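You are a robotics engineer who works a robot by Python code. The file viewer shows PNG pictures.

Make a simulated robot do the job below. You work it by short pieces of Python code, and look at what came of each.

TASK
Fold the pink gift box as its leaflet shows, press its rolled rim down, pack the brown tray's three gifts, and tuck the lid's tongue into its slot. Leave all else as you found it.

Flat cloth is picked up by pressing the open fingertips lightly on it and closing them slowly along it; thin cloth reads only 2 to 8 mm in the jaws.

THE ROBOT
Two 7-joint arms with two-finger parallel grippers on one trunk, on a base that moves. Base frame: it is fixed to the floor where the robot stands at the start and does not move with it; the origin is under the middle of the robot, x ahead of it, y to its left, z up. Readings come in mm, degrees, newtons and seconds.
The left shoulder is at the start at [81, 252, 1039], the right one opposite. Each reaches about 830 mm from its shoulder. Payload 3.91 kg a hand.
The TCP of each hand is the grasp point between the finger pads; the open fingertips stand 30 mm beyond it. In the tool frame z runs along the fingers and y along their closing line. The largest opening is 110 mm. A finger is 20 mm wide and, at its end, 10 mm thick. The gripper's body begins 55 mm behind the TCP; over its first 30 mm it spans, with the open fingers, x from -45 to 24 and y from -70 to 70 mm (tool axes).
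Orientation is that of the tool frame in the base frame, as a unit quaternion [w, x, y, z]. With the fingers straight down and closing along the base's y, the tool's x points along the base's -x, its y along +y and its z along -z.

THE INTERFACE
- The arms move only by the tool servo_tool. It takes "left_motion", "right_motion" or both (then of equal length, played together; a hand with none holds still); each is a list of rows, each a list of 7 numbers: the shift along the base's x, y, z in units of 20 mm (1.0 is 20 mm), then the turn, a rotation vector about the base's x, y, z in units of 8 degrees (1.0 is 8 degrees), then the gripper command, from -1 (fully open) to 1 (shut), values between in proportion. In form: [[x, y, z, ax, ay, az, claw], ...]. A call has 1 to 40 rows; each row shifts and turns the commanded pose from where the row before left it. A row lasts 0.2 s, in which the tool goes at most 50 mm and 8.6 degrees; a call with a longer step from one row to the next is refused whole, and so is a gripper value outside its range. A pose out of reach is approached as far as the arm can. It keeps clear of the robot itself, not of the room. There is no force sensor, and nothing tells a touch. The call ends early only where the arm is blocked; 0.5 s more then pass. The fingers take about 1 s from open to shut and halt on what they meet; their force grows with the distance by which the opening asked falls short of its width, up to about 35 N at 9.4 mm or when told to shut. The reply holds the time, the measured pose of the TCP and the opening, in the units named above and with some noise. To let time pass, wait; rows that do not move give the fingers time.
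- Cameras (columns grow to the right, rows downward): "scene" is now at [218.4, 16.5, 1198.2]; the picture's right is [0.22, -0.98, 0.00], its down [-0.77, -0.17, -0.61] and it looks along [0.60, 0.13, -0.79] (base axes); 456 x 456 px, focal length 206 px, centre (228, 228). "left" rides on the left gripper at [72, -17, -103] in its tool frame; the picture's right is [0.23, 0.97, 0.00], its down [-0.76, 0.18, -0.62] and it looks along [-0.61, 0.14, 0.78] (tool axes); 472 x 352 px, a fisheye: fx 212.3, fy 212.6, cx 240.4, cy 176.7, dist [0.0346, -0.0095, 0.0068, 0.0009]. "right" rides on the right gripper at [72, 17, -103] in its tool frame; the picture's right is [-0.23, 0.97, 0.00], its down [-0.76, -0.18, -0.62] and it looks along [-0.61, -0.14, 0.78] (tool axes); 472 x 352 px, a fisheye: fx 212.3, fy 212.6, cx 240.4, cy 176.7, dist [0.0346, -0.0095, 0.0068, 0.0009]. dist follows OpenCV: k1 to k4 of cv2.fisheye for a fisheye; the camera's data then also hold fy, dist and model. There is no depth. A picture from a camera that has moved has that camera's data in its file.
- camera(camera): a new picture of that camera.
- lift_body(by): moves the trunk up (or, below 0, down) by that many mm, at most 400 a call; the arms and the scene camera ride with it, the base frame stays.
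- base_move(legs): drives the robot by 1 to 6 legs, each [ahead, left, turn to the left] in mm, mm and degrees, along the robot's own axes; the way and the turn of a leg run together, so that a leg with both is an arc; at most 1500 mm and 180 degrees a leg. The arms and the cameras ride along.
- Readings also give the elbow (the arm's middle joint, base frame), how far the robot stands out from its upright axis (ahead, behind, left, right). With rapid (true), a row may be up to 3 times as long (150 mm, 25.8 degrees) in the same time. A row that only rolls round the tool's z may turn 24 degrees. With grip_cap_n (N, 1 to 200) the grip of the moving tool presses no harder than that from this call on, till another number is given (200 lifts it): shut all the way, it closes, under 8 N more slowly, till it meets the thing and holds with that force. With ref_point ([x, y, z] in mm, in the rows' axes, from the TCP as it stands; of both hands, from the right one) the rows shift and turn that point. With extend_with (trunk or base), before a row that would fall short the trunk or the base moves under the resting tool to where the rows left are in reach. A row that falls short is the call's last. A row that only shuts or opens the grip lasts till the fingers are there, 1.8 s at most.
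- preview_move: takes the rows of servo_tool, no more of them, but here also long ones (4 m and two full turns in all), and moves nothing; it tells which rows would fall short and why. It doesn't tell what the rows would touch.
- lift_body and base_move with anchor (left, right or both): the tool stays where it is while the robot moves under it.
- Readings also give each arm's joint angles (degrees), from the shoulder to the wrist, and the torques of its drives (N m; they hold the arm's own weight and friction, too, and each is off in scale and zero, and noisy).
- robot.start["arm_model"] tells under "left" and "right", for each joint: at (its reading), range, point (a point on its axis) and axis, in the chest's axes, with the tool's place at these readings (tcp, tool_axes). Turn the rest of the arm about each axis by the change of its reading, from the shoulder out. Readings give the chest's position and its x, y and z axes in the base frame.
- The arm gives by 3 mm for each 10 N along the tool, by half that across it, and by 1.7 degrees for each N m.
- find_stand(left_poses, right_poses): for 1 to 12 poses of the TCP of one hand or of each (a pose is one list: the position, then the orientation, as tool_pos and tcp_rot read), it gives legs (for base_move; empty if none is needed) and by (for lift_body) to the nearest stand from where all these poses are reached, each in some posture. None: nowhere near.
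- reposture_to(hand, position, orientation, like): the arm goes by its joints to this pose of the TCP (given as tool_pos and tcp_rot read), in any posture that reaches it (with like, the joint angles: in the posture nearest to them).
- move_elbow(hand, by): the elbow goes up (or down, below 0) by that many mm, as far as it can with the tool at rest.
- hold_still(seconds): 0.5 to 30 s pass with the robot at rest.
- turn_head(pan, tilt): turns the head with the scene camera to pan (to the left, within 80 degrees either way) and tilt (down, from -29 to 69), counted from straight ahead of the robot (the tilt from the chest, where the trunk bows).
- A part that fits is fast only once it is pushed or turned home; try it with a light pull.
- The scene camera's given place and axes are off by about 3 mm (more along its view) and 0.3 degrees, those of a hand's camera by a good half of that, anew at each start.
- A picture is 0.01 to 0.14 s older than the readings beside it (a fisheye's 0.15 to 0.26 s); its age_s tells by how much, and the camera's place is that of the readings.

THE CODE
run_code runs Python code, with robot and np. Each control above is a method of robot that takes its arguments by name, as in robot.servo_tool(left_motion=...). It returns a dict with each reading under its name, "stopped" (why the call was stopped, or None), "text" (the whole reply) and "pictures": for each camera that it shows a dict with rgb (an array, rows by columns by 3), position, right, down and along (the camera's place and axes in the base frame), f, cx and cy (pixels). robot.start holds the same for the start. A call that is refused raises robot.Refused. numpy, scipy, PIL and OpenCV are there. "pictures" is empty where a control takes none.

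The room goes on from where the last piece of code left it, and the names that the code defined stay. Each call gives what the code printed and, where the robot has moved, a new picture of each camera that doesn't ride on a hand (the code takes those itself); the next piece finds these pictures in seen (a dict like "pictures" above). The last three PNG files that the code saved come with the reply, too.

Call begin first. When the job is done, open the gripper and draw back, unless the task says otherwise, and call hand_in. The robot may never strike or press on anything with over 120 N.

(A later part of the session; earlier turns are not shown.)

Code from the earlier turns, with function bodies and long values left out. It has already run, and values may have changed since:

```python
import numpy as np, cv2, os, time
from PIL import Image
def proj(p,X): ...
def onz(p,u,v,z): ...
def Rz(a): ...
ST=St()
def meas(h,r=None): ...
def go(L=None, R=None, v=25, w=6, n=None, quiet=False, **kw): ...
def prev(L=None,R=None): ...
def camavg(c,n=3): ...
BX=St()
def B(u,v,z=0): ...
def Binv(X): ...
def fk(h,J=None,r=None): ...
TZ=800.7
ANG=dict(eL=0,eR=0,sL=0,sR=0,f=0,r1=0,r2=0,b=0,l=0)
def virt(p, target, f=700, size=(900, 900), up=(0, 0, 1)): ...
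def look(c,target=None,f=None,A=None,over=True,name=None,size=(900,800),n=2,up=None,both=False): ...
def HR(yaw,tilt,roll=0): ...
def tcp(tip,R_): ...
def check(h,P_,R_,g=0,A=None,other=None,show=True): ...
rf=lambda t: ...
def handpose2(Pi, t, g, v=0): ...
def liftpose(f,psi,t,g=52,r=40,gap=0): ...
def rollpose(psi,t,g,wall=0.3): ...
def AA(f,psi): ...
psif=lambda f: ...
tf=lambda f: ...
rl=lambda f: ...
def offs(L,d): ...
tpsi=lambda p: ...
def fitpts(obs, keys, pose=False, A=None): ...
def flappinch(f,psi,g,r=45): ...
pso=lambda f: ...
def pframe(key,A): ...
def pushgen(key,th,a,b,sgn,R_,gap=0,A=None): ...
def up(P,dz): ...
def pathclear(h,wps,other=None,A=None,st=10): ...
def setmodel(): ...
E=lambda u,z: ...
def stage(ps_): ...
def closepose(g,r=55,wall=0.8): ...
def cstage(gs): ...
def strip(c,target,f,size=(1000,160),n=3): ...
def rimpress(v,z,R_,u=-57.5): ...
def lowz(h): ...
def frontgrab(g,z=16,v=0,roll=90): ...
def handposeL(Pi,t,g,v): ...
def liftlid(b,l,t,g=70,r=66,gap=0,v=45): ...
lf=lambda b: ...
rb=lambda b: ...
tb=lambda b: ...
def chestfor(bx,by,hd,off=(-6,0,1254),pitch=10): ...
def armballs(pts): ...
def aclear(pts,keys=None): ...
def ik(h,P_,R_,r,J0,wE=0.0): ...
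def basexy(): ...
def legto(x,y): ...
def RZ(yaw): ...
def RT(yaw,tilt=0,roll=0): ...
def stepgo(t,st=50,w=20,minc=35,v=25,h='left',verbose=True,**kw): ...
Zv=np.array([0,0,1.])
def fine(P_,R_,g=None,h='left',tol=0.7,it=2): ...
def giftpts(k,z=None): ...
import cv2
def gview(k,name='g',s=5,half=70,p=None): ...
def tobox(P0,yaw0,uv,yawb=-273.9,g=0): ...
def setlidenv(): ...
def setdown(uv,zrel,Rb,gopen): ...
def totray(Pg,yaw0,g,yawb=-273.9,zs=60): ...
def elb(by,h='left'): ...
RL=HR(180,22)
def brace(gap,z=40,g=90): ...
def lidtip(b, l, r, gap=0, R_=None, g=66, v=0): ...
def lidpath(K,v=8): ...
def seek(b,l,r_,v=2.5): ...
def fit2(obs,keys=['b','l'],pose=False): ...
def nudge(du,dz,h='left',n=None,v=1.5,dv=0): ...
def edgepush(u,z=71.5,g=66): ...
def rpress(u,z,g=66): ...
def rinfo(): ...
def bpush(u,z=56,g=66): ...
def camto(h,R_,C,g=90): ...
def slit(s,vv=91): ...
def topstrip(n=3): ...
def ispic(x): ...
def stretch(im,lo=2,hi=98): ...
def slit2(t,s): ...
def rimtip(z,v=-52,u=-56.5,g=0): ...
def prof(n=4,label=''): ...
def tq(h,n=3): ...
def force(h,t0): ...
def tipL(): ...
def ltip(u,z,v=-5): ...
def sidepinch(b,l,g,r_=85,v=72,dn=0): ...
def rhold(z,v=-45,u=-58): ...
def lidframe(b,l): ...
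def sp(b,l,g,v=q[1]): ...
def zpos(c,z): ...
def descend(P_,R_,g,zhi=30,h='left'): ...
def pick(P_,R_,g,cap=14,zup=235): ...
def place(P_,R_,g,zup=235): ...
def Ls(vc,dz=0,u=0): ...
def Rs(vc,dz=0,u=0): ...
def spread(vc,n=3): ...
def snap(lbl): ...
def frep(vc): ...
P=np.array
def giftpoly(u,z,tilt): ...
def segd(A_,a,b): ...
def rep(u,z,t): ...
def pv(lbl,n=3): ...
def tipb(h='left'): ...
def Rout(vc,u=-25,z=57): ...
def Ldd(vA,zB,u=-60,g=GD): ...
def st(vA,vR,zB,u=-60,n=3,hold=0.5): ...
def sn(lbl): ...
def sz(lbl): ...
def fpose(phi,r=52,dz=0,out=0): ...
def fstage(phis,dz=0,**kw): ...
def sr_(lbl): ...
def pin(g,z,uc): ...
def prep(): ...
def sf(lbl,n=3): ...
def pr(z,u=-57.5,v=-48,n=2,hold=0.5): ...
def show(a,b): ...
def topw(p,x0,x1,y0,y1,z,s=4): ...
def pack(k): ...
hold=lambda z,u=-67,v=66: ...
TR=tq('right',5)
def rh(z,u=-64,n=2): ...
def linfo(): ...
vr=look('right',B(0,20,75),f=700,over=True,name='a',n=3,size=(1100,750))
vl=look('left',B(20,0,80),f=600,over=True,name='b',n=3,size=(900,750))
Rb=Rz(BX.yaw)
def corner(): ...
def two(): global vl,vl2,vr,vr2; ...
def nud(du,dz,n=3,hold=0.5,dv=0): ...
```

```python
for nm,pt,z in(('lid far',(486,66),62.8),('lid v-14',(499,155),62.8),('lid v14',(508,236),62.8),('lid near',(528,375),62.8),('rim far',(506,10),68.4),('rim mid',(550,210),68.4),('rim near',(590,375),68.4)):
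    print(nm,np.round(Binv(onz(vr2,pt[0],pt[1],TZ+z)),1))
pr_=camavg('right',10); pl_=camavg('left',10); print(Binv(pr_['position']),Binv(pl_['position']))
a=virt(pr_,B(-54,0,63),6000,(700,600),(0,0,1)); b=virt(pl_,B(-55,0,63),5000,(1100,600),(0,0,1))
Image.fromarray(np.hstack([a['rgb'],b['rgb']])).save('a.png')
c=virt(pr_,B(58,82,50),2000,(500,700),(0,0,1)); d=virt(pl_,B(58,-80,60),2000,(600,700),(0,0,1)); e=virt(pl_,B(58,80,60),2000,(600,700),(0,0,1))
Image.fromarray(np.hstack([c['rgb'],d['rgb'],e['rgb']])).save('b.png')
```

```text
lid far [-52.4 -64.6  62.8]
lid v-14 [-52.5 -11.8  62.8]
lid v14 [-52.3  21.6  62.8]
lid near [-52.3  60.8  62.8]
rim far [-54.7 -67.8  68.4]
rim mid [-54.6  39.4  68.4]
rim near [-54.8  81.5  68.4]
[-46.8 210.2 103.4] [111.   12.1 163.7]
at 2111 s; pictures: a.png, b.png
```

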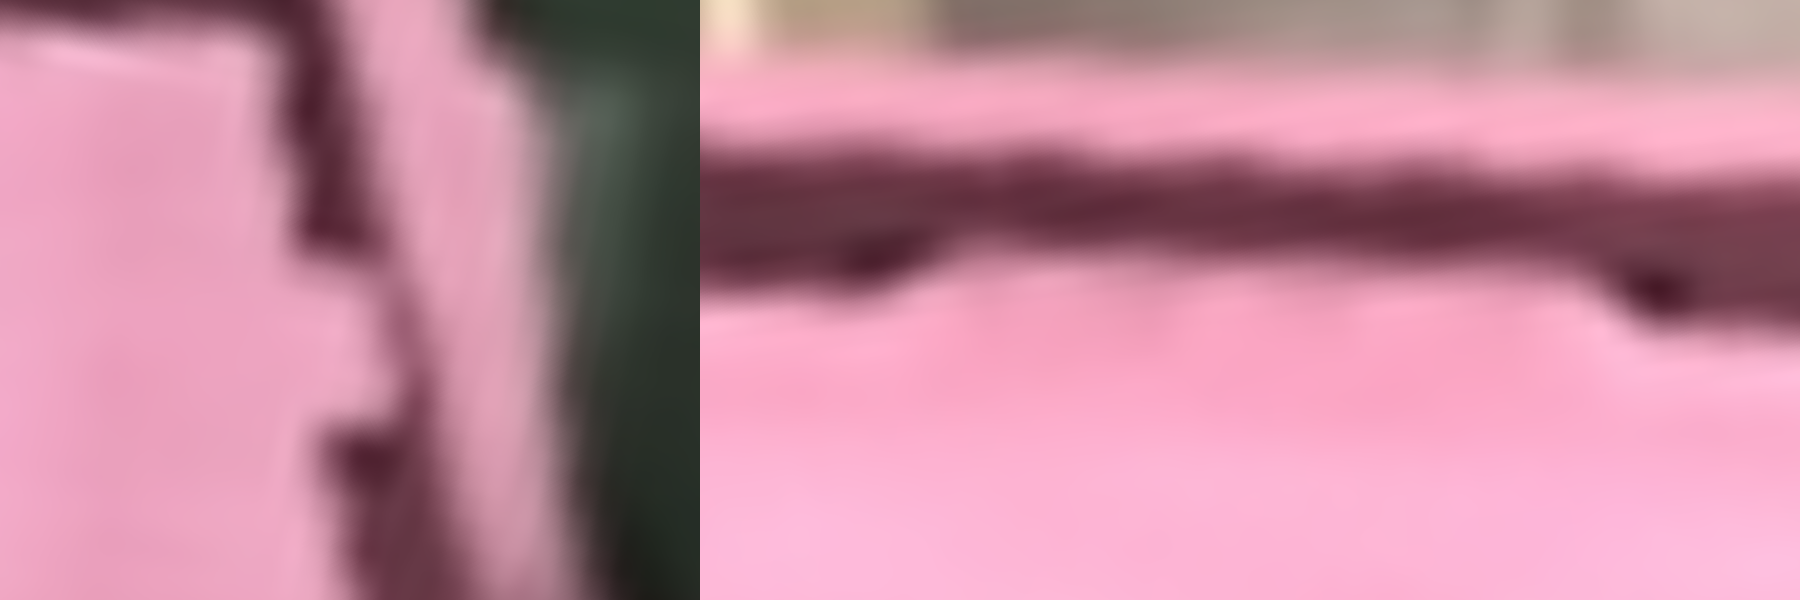

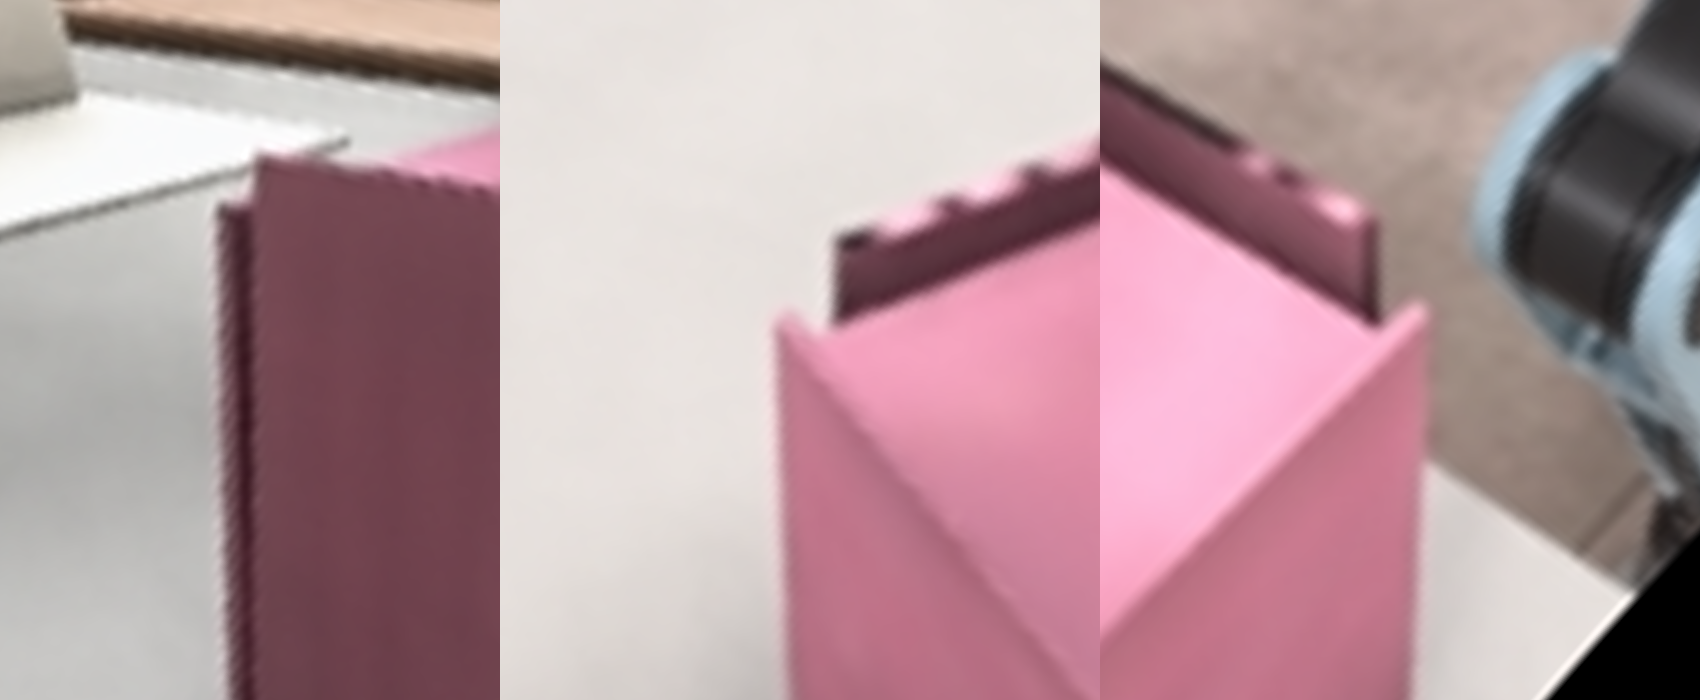

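```python
show(144,146)
def zz(lbl):
    pr_=camavg('right',4); pl_=camavg('left',4)
    a=virt(pr_,B(-53,10,63),3000,(400,330),(0,0,1))['rgb']; b=virt(pl_,B(-55,0,63),2600,(600,330),(0,0,1))['rgb']; c=virt(pr_,B(58,82,58),2000,(300,330),(0,0,1))['rgb']
    im=np.ascontiguousarray(np.hstack([a,b,c])); cv2.putText(im,lbl,(5,320),0,0.7,(255,255,0),2); return im
ims=[zz('now')]
nud(-3,0.3,n=3); ims.append(zz('drag'))
nud(-1.5,3,n=5); ims.append(zz('lift 3'))
nud(0,5,n=3); ims.append(zz('lift 8'))
Image.fromarray(np.vstack(ims)).save('a.png')
```

```text
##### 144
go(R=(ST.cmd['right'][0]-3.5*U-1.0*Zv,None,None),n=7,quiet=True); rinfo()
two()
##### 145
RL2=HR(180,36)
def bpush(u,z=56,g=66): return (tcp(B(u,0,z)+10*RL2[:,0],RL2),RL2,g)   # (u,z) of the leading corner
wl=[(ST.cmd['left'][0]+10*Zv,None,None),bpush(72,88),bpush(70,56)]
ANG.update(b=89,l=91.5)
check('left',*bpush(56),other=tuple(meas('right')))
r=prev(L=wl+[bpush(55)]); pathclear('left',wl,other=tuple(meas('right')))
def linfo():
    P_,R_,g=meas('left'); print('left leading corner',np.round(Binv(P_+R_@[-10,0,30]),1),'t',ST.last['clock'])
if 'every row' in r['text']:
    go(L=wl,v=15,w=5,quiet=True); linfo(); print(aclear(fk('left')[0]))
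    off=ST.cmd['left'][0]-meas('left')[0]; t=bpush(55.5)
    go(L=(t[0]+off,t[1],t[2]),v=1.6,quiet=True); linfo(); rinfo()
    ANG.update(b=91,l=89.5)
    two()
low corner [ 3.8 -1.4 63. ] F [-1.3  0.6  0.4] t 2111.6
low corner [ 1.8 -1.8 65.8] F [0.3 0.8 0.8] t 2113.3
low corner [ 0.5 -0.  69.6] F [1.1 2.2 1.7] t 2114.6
at 2115 s; pictures: scene, a.png
```

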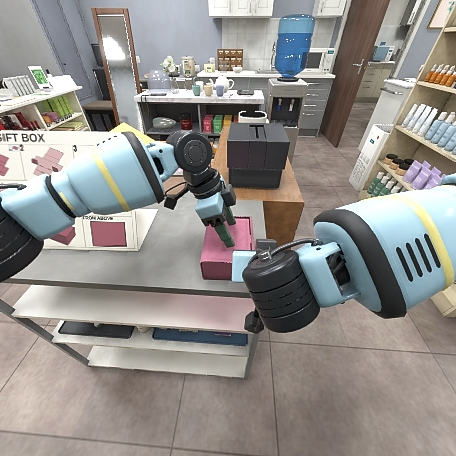

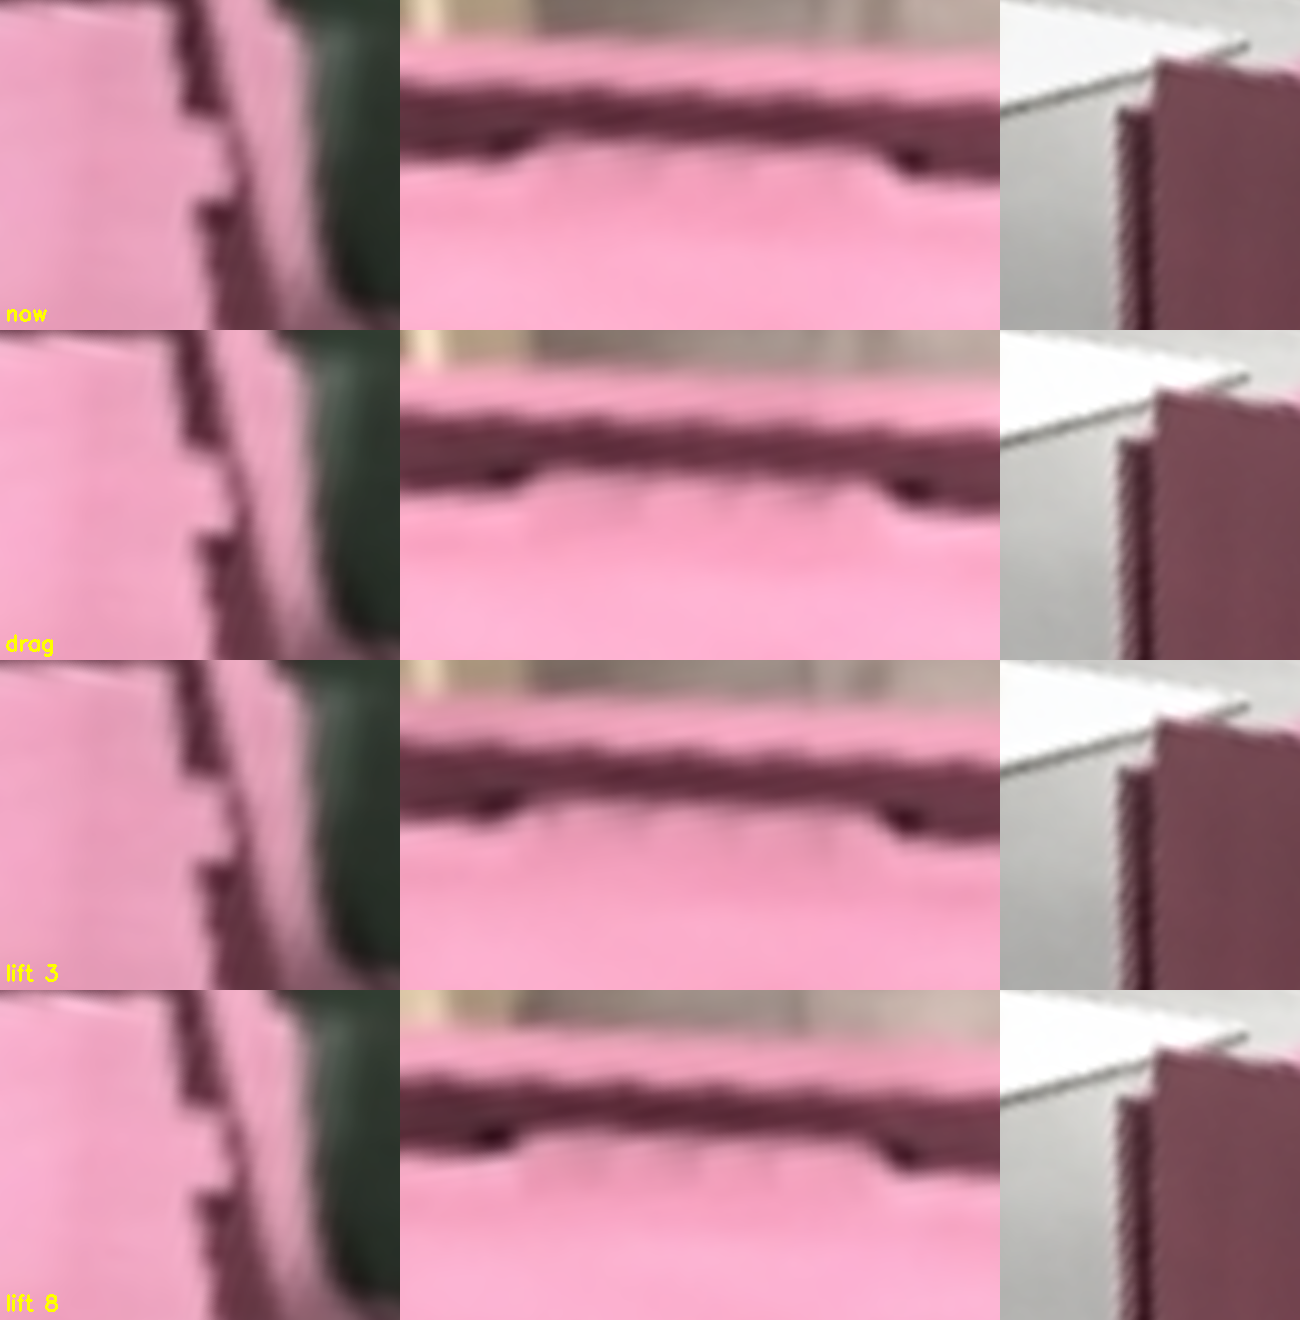

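```python
ANG.update(b=89,l=92)
wl=[(ST.cmd['left'][0]+14*Zv,None,None),bpush(72,88),bpush(66,55)]
check('left',*bpush(56),other=tuple(meas('right')))
r=prev(L=wl+[bpush(54,55)]); c=pathclear('left',wl,other=tuple(meas('right')))
assert 'every row' in r['text'] and c>3
go(L=wl,v=15,w=5,quiet=True); robot.hold_still(seconds=0.5); print(aclear(fk('left')[0]))
oL=bpush(66,55)[0]-meas('left')[0]; TL=tq('left',6)
def bp(u,z=55,n=2,hold=0.5):
    t=bpush(u,z); go(L=(t[0]+oL,t[1],t[2]),n=n,quiet=True,tol=12); robot.hold_still(seconds=hold)
    P_,R_,g=meas('left'); F=Rb.T@force('left',TL)[:3]; print(u,'lead',np.round(Binv(P_+R_@[-10,0,30]),1),'F',np.round(F,1),'FR',np.round(Rb.T@force('right',TR)[:3],1),'t',ST.last['clock']); return F
ims=[zz('before')]
for u_ in(60,58,56):
    F=bp(u_); ims.append(zz(f'{u_} F{F[0]:.1f}'))
    if F[0]<-5: break
Image.fromarray(np.vstack(ims)).save('a.png')
```

```text
tip:table 44.2 [('b', -0.9), ('l', 0.9)] | fing:table 68.5 [('b', 20.1), ('l', 20.1)] | body:leaf 81.2 [] | cam:leaf 42.5 [] | wrist:leaf 60.1 [] | other 107.2
every row is in reach
path: box (5.2, 'tip', 'b', 2) env (38.3, 'cam', 'leaf', 2) other 44.0
(53, 'leaf')
60 lead [61.  -0.6 56.2] F [-0.7  0.3  1.5] FR [ 0.3  1.5 -8.2] t 2119.0
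58 lead [58.4 -2.2 56.3] F [-1.1 -0.4  1.8] FR [ 1.   0.4 -8.6] t 2120.3
56 lead [58.  -1.2 54. ] F [-2.8 -0.8  1.4] FR [ 1.8  0.8 -9. ] t 2121.4
at 2122 s; pictures: scene, a.png
```

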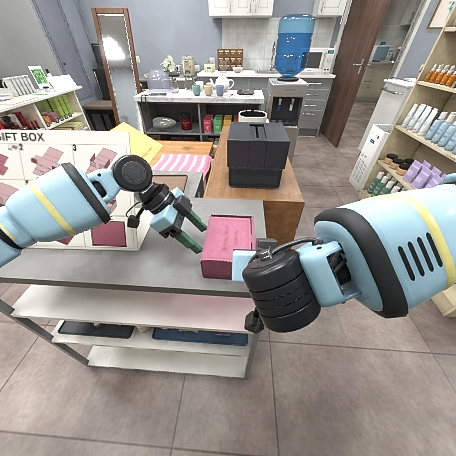

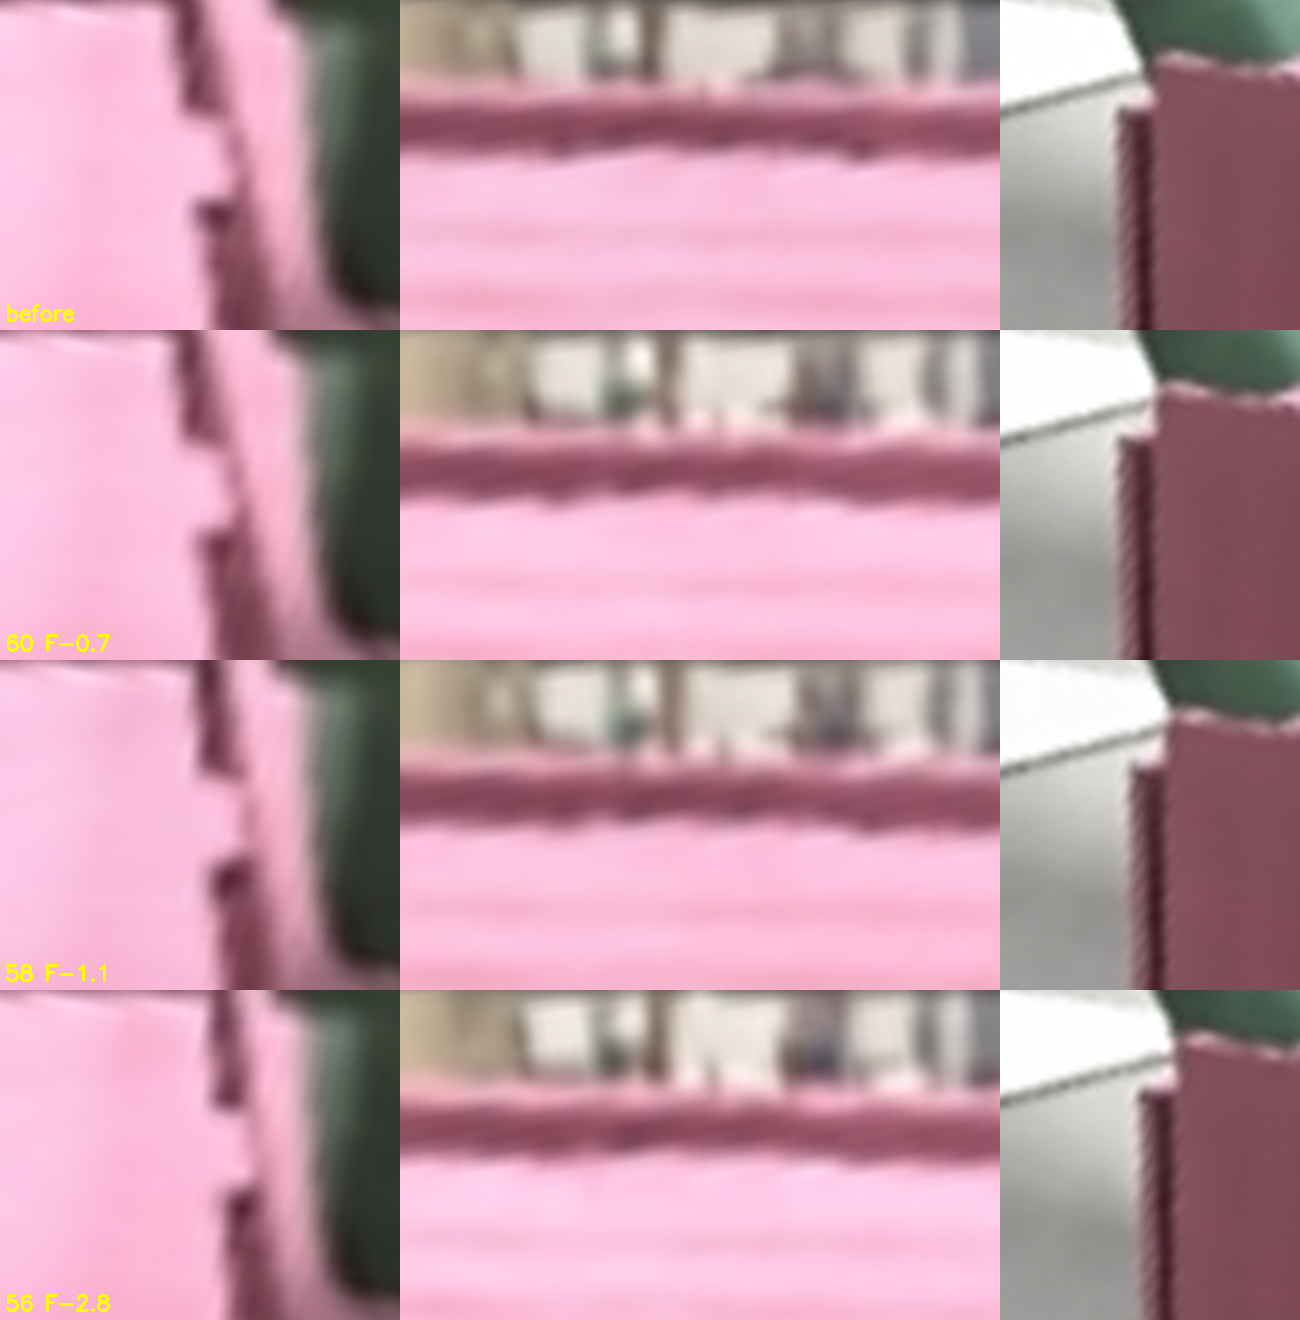

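```python
def bp(u,z=55,n=2,hold=0.5,v=35):
    t=bpush(u,z); go(L=(t[0]+oL+v*Rb[:,1],t[1],t[2]),n=n,quiet=True,tol=12); robot.hold_still(seconds=hold)
    P_,R_,g=meas('left'); F=Rb.T@force('left',TL)[:3]; print(u,'lead',np.round(Binv(P_+R_@[-10,0,30]),1),'F',np.round(F,1),'FR',np.round(Rb.T@force('right',TR)[:3],1),'t',ST.last['clock']); return F
bp(64,v=0); ims=[zz('released')]
bp(64,n=4); oL=oL+(bpush(64,55)[0]+35*Rb[:,1]-meas('left')[0]); TL=tq('left',6)
for u_ in(59,57,55,53):
    F=bp(u_); ims.append(zz(f'{u_} F{F[0]:.1f}'))
    if F[0]<-4.5: break
Image.fromarray(np.vstack(ims)).save('a.png')
```

```text
64 lead [64.5 -1.2 54.8] F [1.2 1.6 1.2] FR [-0.1  0.5 -8.7] t 2122.6
64 lead [65.3 33.8 55.2] F [ 0.5  0.5 -0.2] FR [ 0.3  1.4 -7.7] t 2124.4
59 lead [59.4 35.4 53.1] F [-2.8 -0.3 -0.1] FR [ 0.4  1.2 -8.4] t 2126.1
57 lead [58.6 36.7 55. ] F [-5.8 -0.8  0.3] FR [ 1.2  2.1 -7.3] t 2127.3
at 2128 s; pictures: scene, a.png
```

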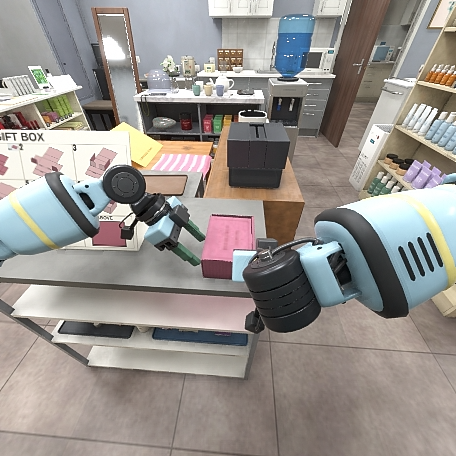

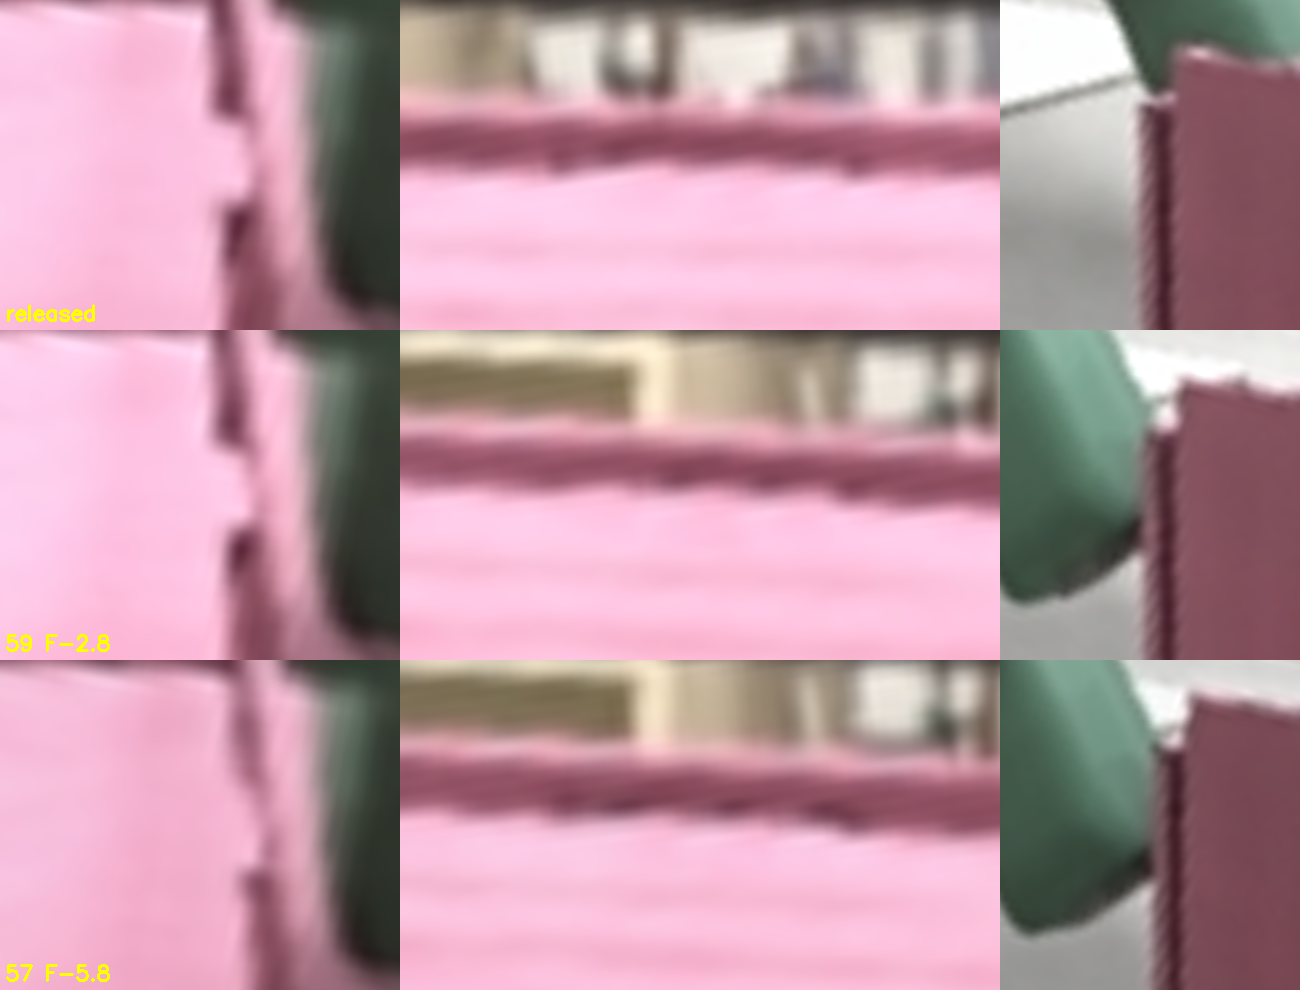

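```python
ims=[]
robot.hold_still(seconds=30); F=bp(57,n=1); ims.append(zz(f'30s F{F[0]:.1f}'))
robot.hold_still(seconds=30); F=bp(57,n=1); ims.append(zz(f'60s F{F[0]:.1f}'))
bp(66,n=6,hold=1); ims.append(zz('released'))
robot.hold_still(seconds=15); ims.append(zz('released 15s'))
Image.fromarray(np.vstack(ims)).save('a.png')
```

```text
57 lead [56.8 34.6 53.7] F [-2.5 -0.1  0.1] FR [ 1.9  0.8 -9.4] t 2158.0
57 lead [56.3 34.7 53.8] F [-1.   0.3  0.3] FR [ 1.7  1.4 -9.4] t 2188.8
66 lead [64.4 35.4 54. ] F [1.7 0.6 0.8] FR [ 0.6  1.5 -8.4] t 2190.8
at 2207 s; pictures: scene, a.png
```

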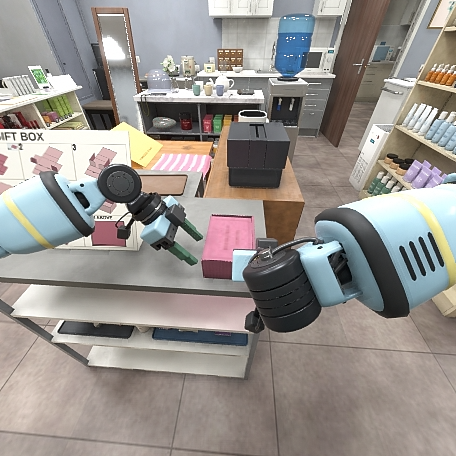

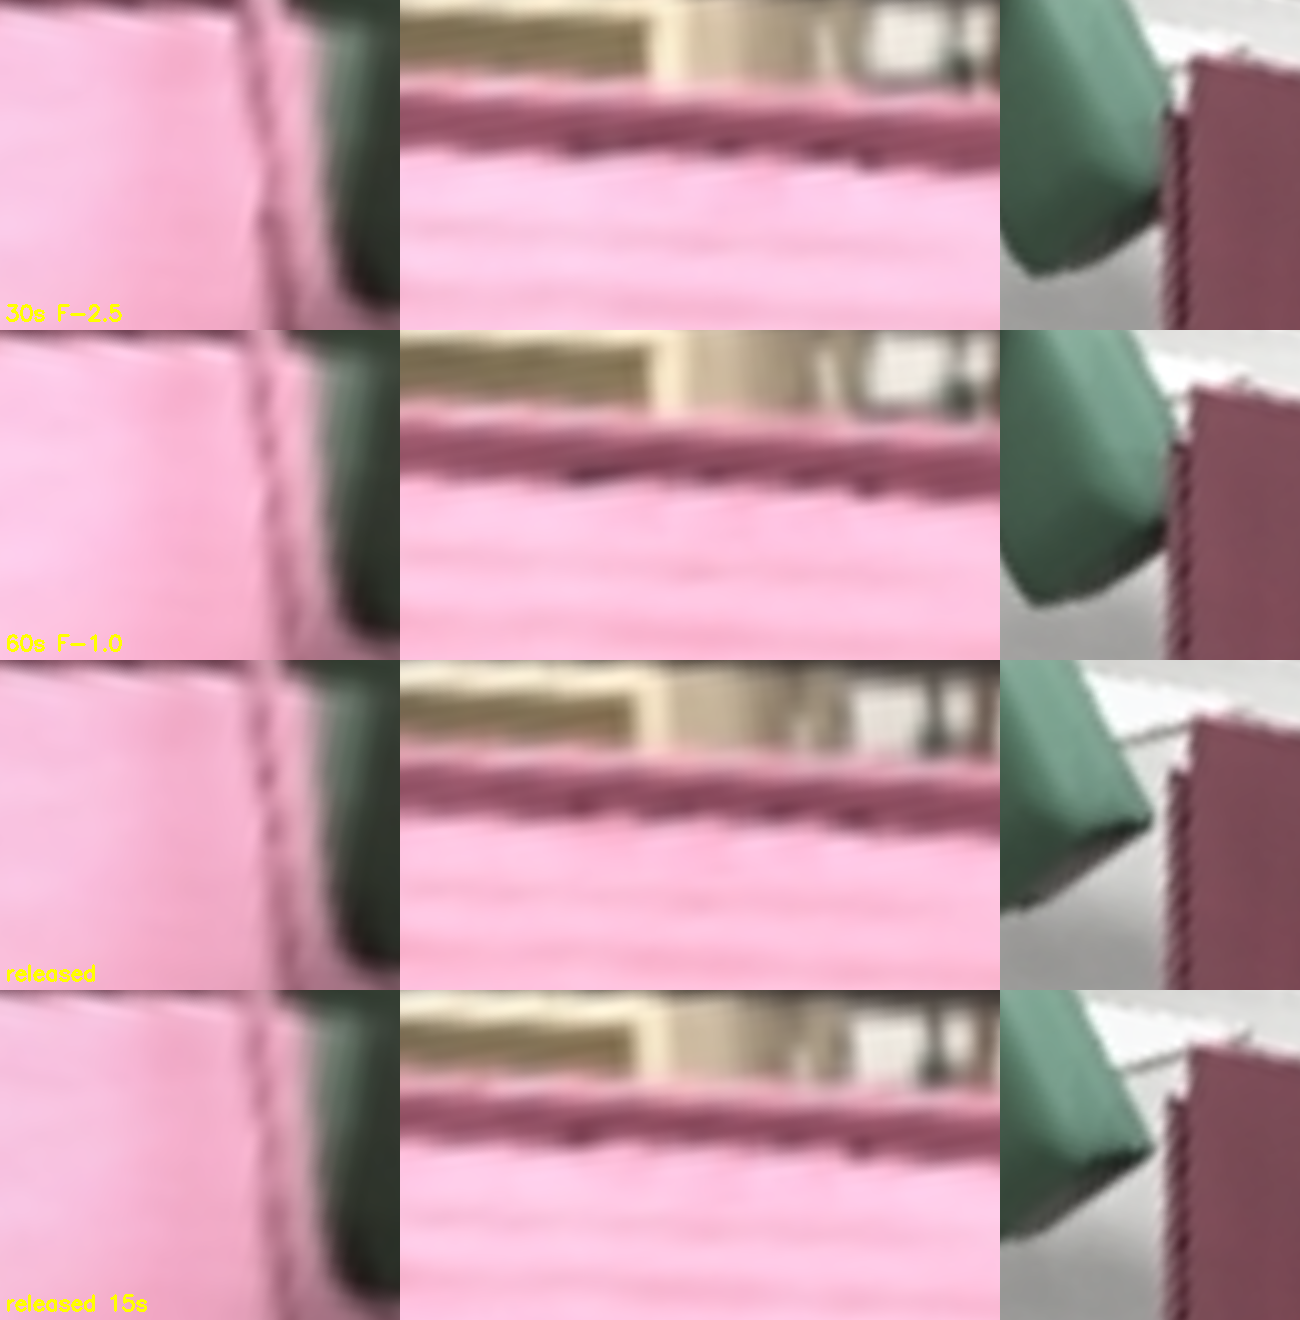

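```python
rh(75,u=-67.5,n=3)
go(R=hold(110,-67.5,80),v=12,quiet=True)
go(L=[(ST.cmd['left'][0]+Rb@P([12,10,70.]),None,None)],v=15,quiet=True); print(aclear(fk('left')[0]))
stepgo((B(110,30,240),RL,66),st=60,verbose=False)
robot.hold_still(seconds=0.7)
ANG.update(b=91.3,l=90)
vl=look('left',B(0,0,50),f=900,over=False,name='a',n=5,size=(900,800))
vr=look('right',B(0,20,50),f=800,over=False,name='b',n=5,size=(1100,700))
vs=look('scene',B(0,0,40),f=1800,over=False,name='c',n=5)
```

```text
hold 75 u -66.9 z 73.6 F [-1.9  1.7  1.2]
(125, 'leaf')
at 2213 s; pictures: scene, a.png, b.png, c.png
```

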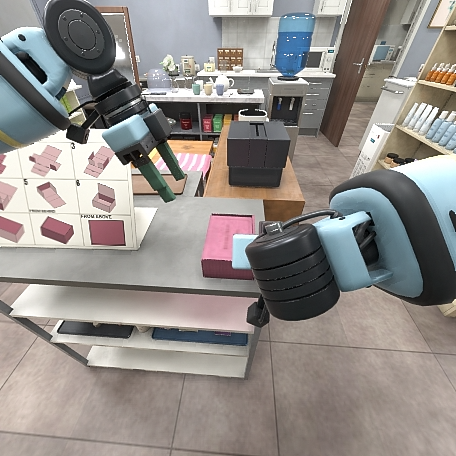

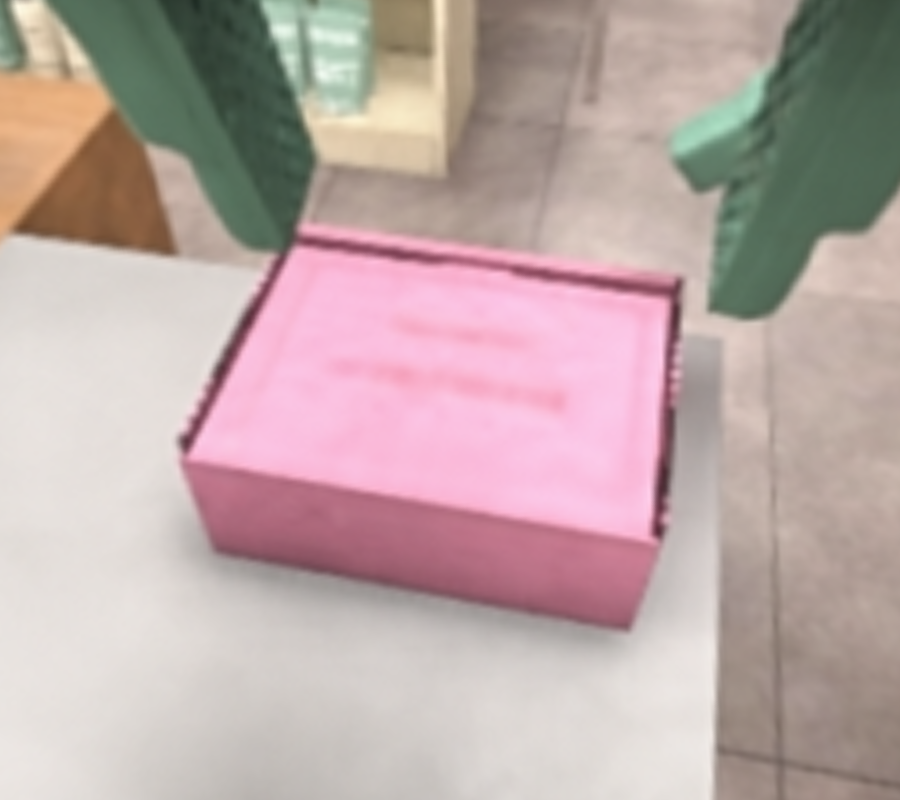

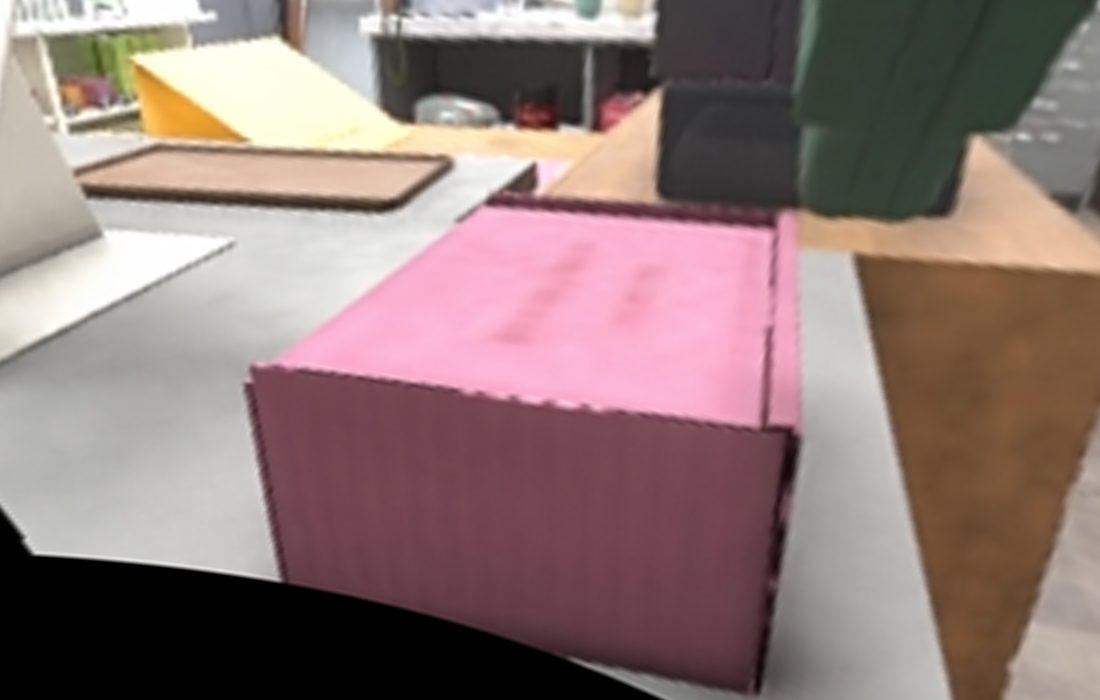

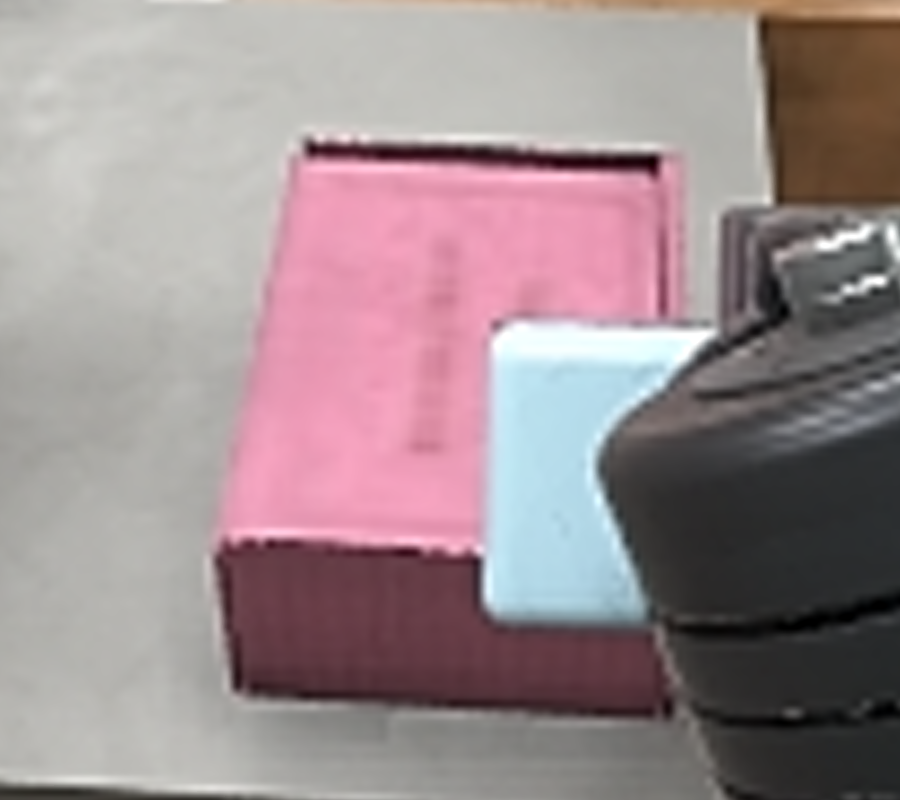

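```python
ANG.update(b=90.5,l=90.8)
fit2([(vl,(185,461),'b',2),(vl,(659,542),'b',1),(vl,(216,550),'b',3),(vl,(629,630),'b',0),(vl,(301,222),'f',2),(vl,(682,278),'f',1),(vr,(248,383),'b',1),(vr,(799,434),'f',1),(vr,(757,692),'f',0),(vr,(797,211),'f',2)],keys=['b'],pose=True)
Rb=Rz(BX.yaw); U=Rb[:,0]; V=Rb[:,1]
R5=HR(270,68); t5=camto('right',R5,B(-57,158,74),110)
wr=[(B(-72,60,150),HR(270,60),110),up(t5,30),t5]
c=pathclear('right',wr,other=tuple(ST.cmd['left'])); r=prev(R=wr); assert c>8 and 'every row' in r['text']
go(R=wr,v=15,w=5,quiet=True); robot.hold_still(seconds=0.8)
p=camavg('right',6); print(Binv(p['position']))
v5=virt(p,B(-10,80,55),600,(1100,600),(0,0,1)); Image.fromarray(v5['rgb']).save('a.png')
Image.fromarray(prof(6,'closed')).resize((960,660)).save('b.png')
```

```text
{'b': 89.3} [488.9  90.5  85.6] res mm [-3.  -3.4  2.3 -0.  -0.1 -1.   1.8 -0.1 -4.7  0.3  1.8  0.5 -1.4 -1.9 -0.   0.7  0.6  1.1 -0.4 -0.7]
tongue tip u,z [-57.1  63.8] b+l 180.1
path: box (16.8, 'tip', 'l', 2) env (67.6, 'cam', 'table', 2) other 98.9
every row is in reach
[-54.2 154.   73.1]
at 2216 s; pictures: scene, a.png, b.png
```

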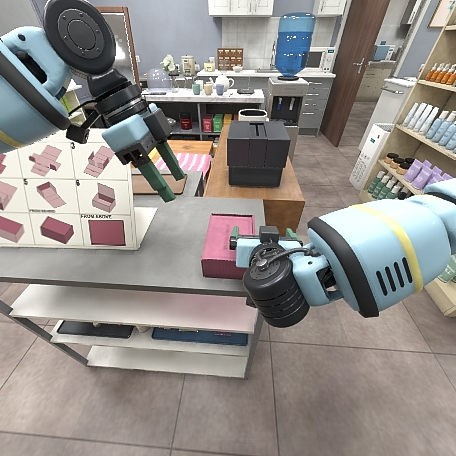

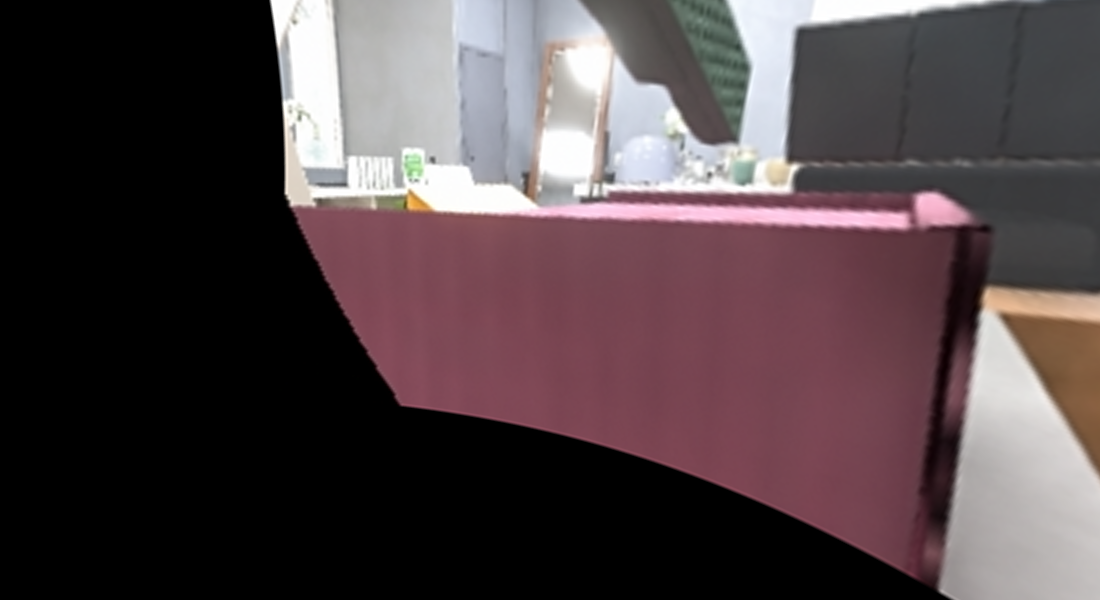

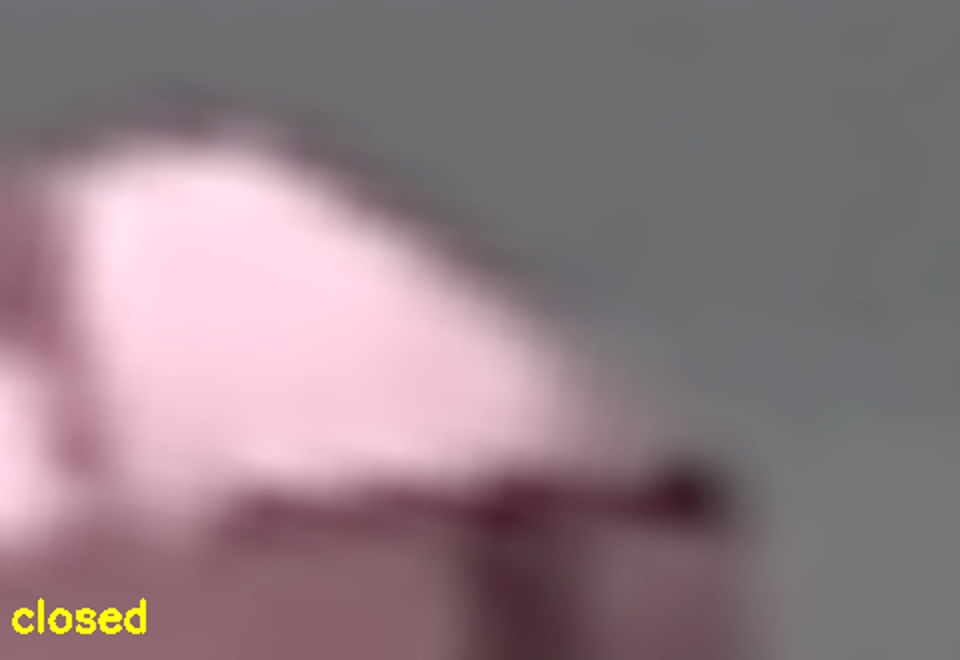

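```python
R3=HR(180,-3); t3=camto('right',R3,B(-21,-10,170))
stepgo((B(170,50,250),RL,100),st=60,verbose=False); print(aclear(fk('left')[0]))
wr=[up(t5,45),(tcp(B(-75,10,150),HR(270,45)),HR(270,45),110),(tcp(B(-105,10,140),HR(225,15)),HR(225,15),110),up(t3,60),t3]
c=pathclear('right',wr,other=tuple(meas('left'))); r=prev(R=wr); assert c>8 and 'every row' in r['text']
go(R=wr,v=20,w=7,quiet=True); robot.hold_still(seconds=0.8); print(aclear(fk('right')[0]))
ims=[topstrip(5)]
robot.hold_still(seconds=30); robot.hold_still(seconds=30); ims.append(topstrip(5))
Image.fromarray(np.vstack(ims)).save('a.png')
vr=look('right',B(-30,0,60),f=420,over=False,name='b',n=4,size=(1000,700),up=U)
```

```text
(188, 'leaf')
path: box (14.1, 'tip', 'f', 4) env (32.9, 'tip', 'table', 4) other 125.3
every row is in reach
(189, 'table')
at 2283 s; pictures: scene, a.png, b.png
```

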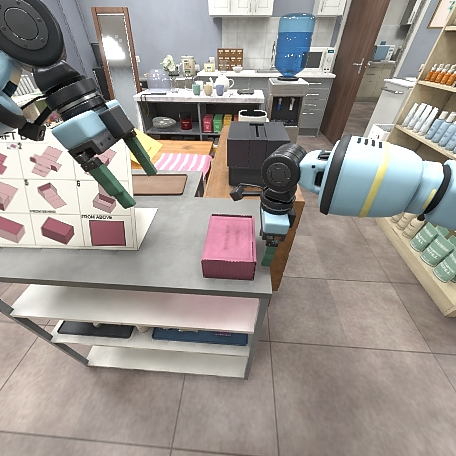

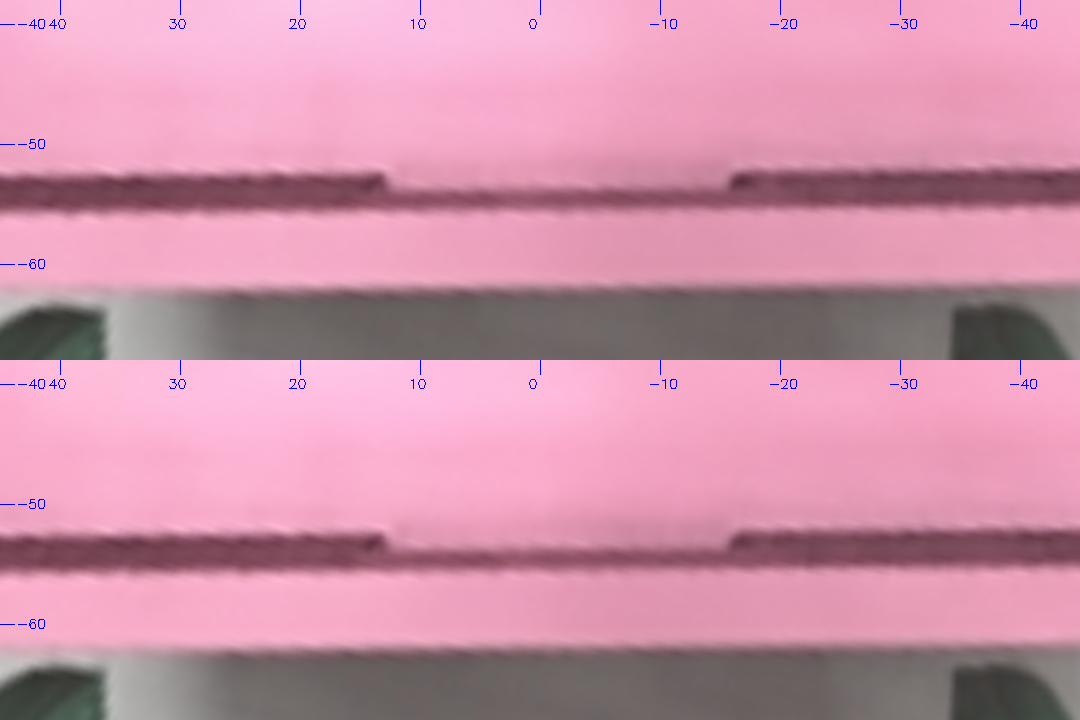

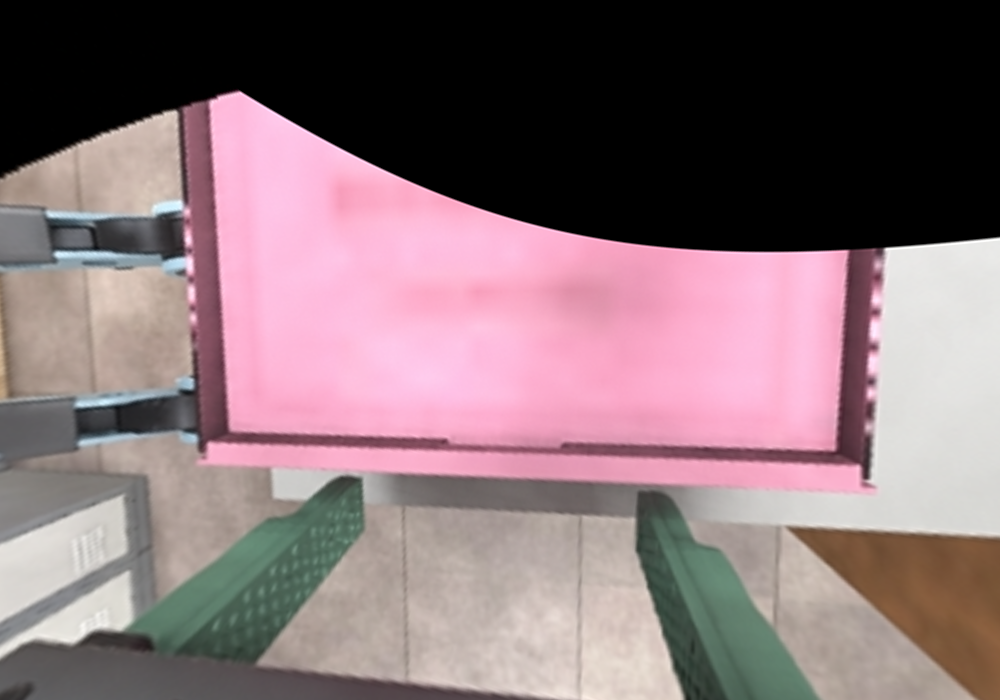

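```python
R6=HR(180,20); t7=camto('right',R6,B(-5,90,113),90)
wr=[up(t3,70),up(t7,80),up(t7,25),t7]
c=pathclear('right',wr,other=tuple(meas('left'))); r=prev(R=wr); assert c>8 and 'every row' in r['text']
go(R=wr[:3],v=20,w=7,quiet=True); go(R=t7,v=8,quiet=True)
a,vS,pC=slit2(t7,1)
v=virt(pC,B(-52,73,1.6),3000,(700,800),U); g=v['rgb'].astype(np.float32)
e=np.clip((g-np.array([35,5,15]))*np.array([3.2,5,4.5]),0,255).astype(np.uint8); e=np.ascontiguousarray(e)
for u in(-46,-50,-55,-58):
    q=proj(v,B(u,73,1.6)); y=int(q[1]); cv2.line(e,(600,y),(700,y),(0,0,255),1); cv2.putText(e,str(u),(630,y-3),0,0.6,(0,0,255),1)
Image.fromarray(np.hstack(a+[e])).save('g.png')
```

```text
path: box (14.1, 'tip', 'f', 0) env (11.5, 'tip', 'table', 3) other 109.3
every row is in reach
fine err [-0.2 -0.5  0.8] open 90.3 (157, 'table')
[ -4.3  86.1 113.9]
at 2289 s; pictures: scene, g.png
```

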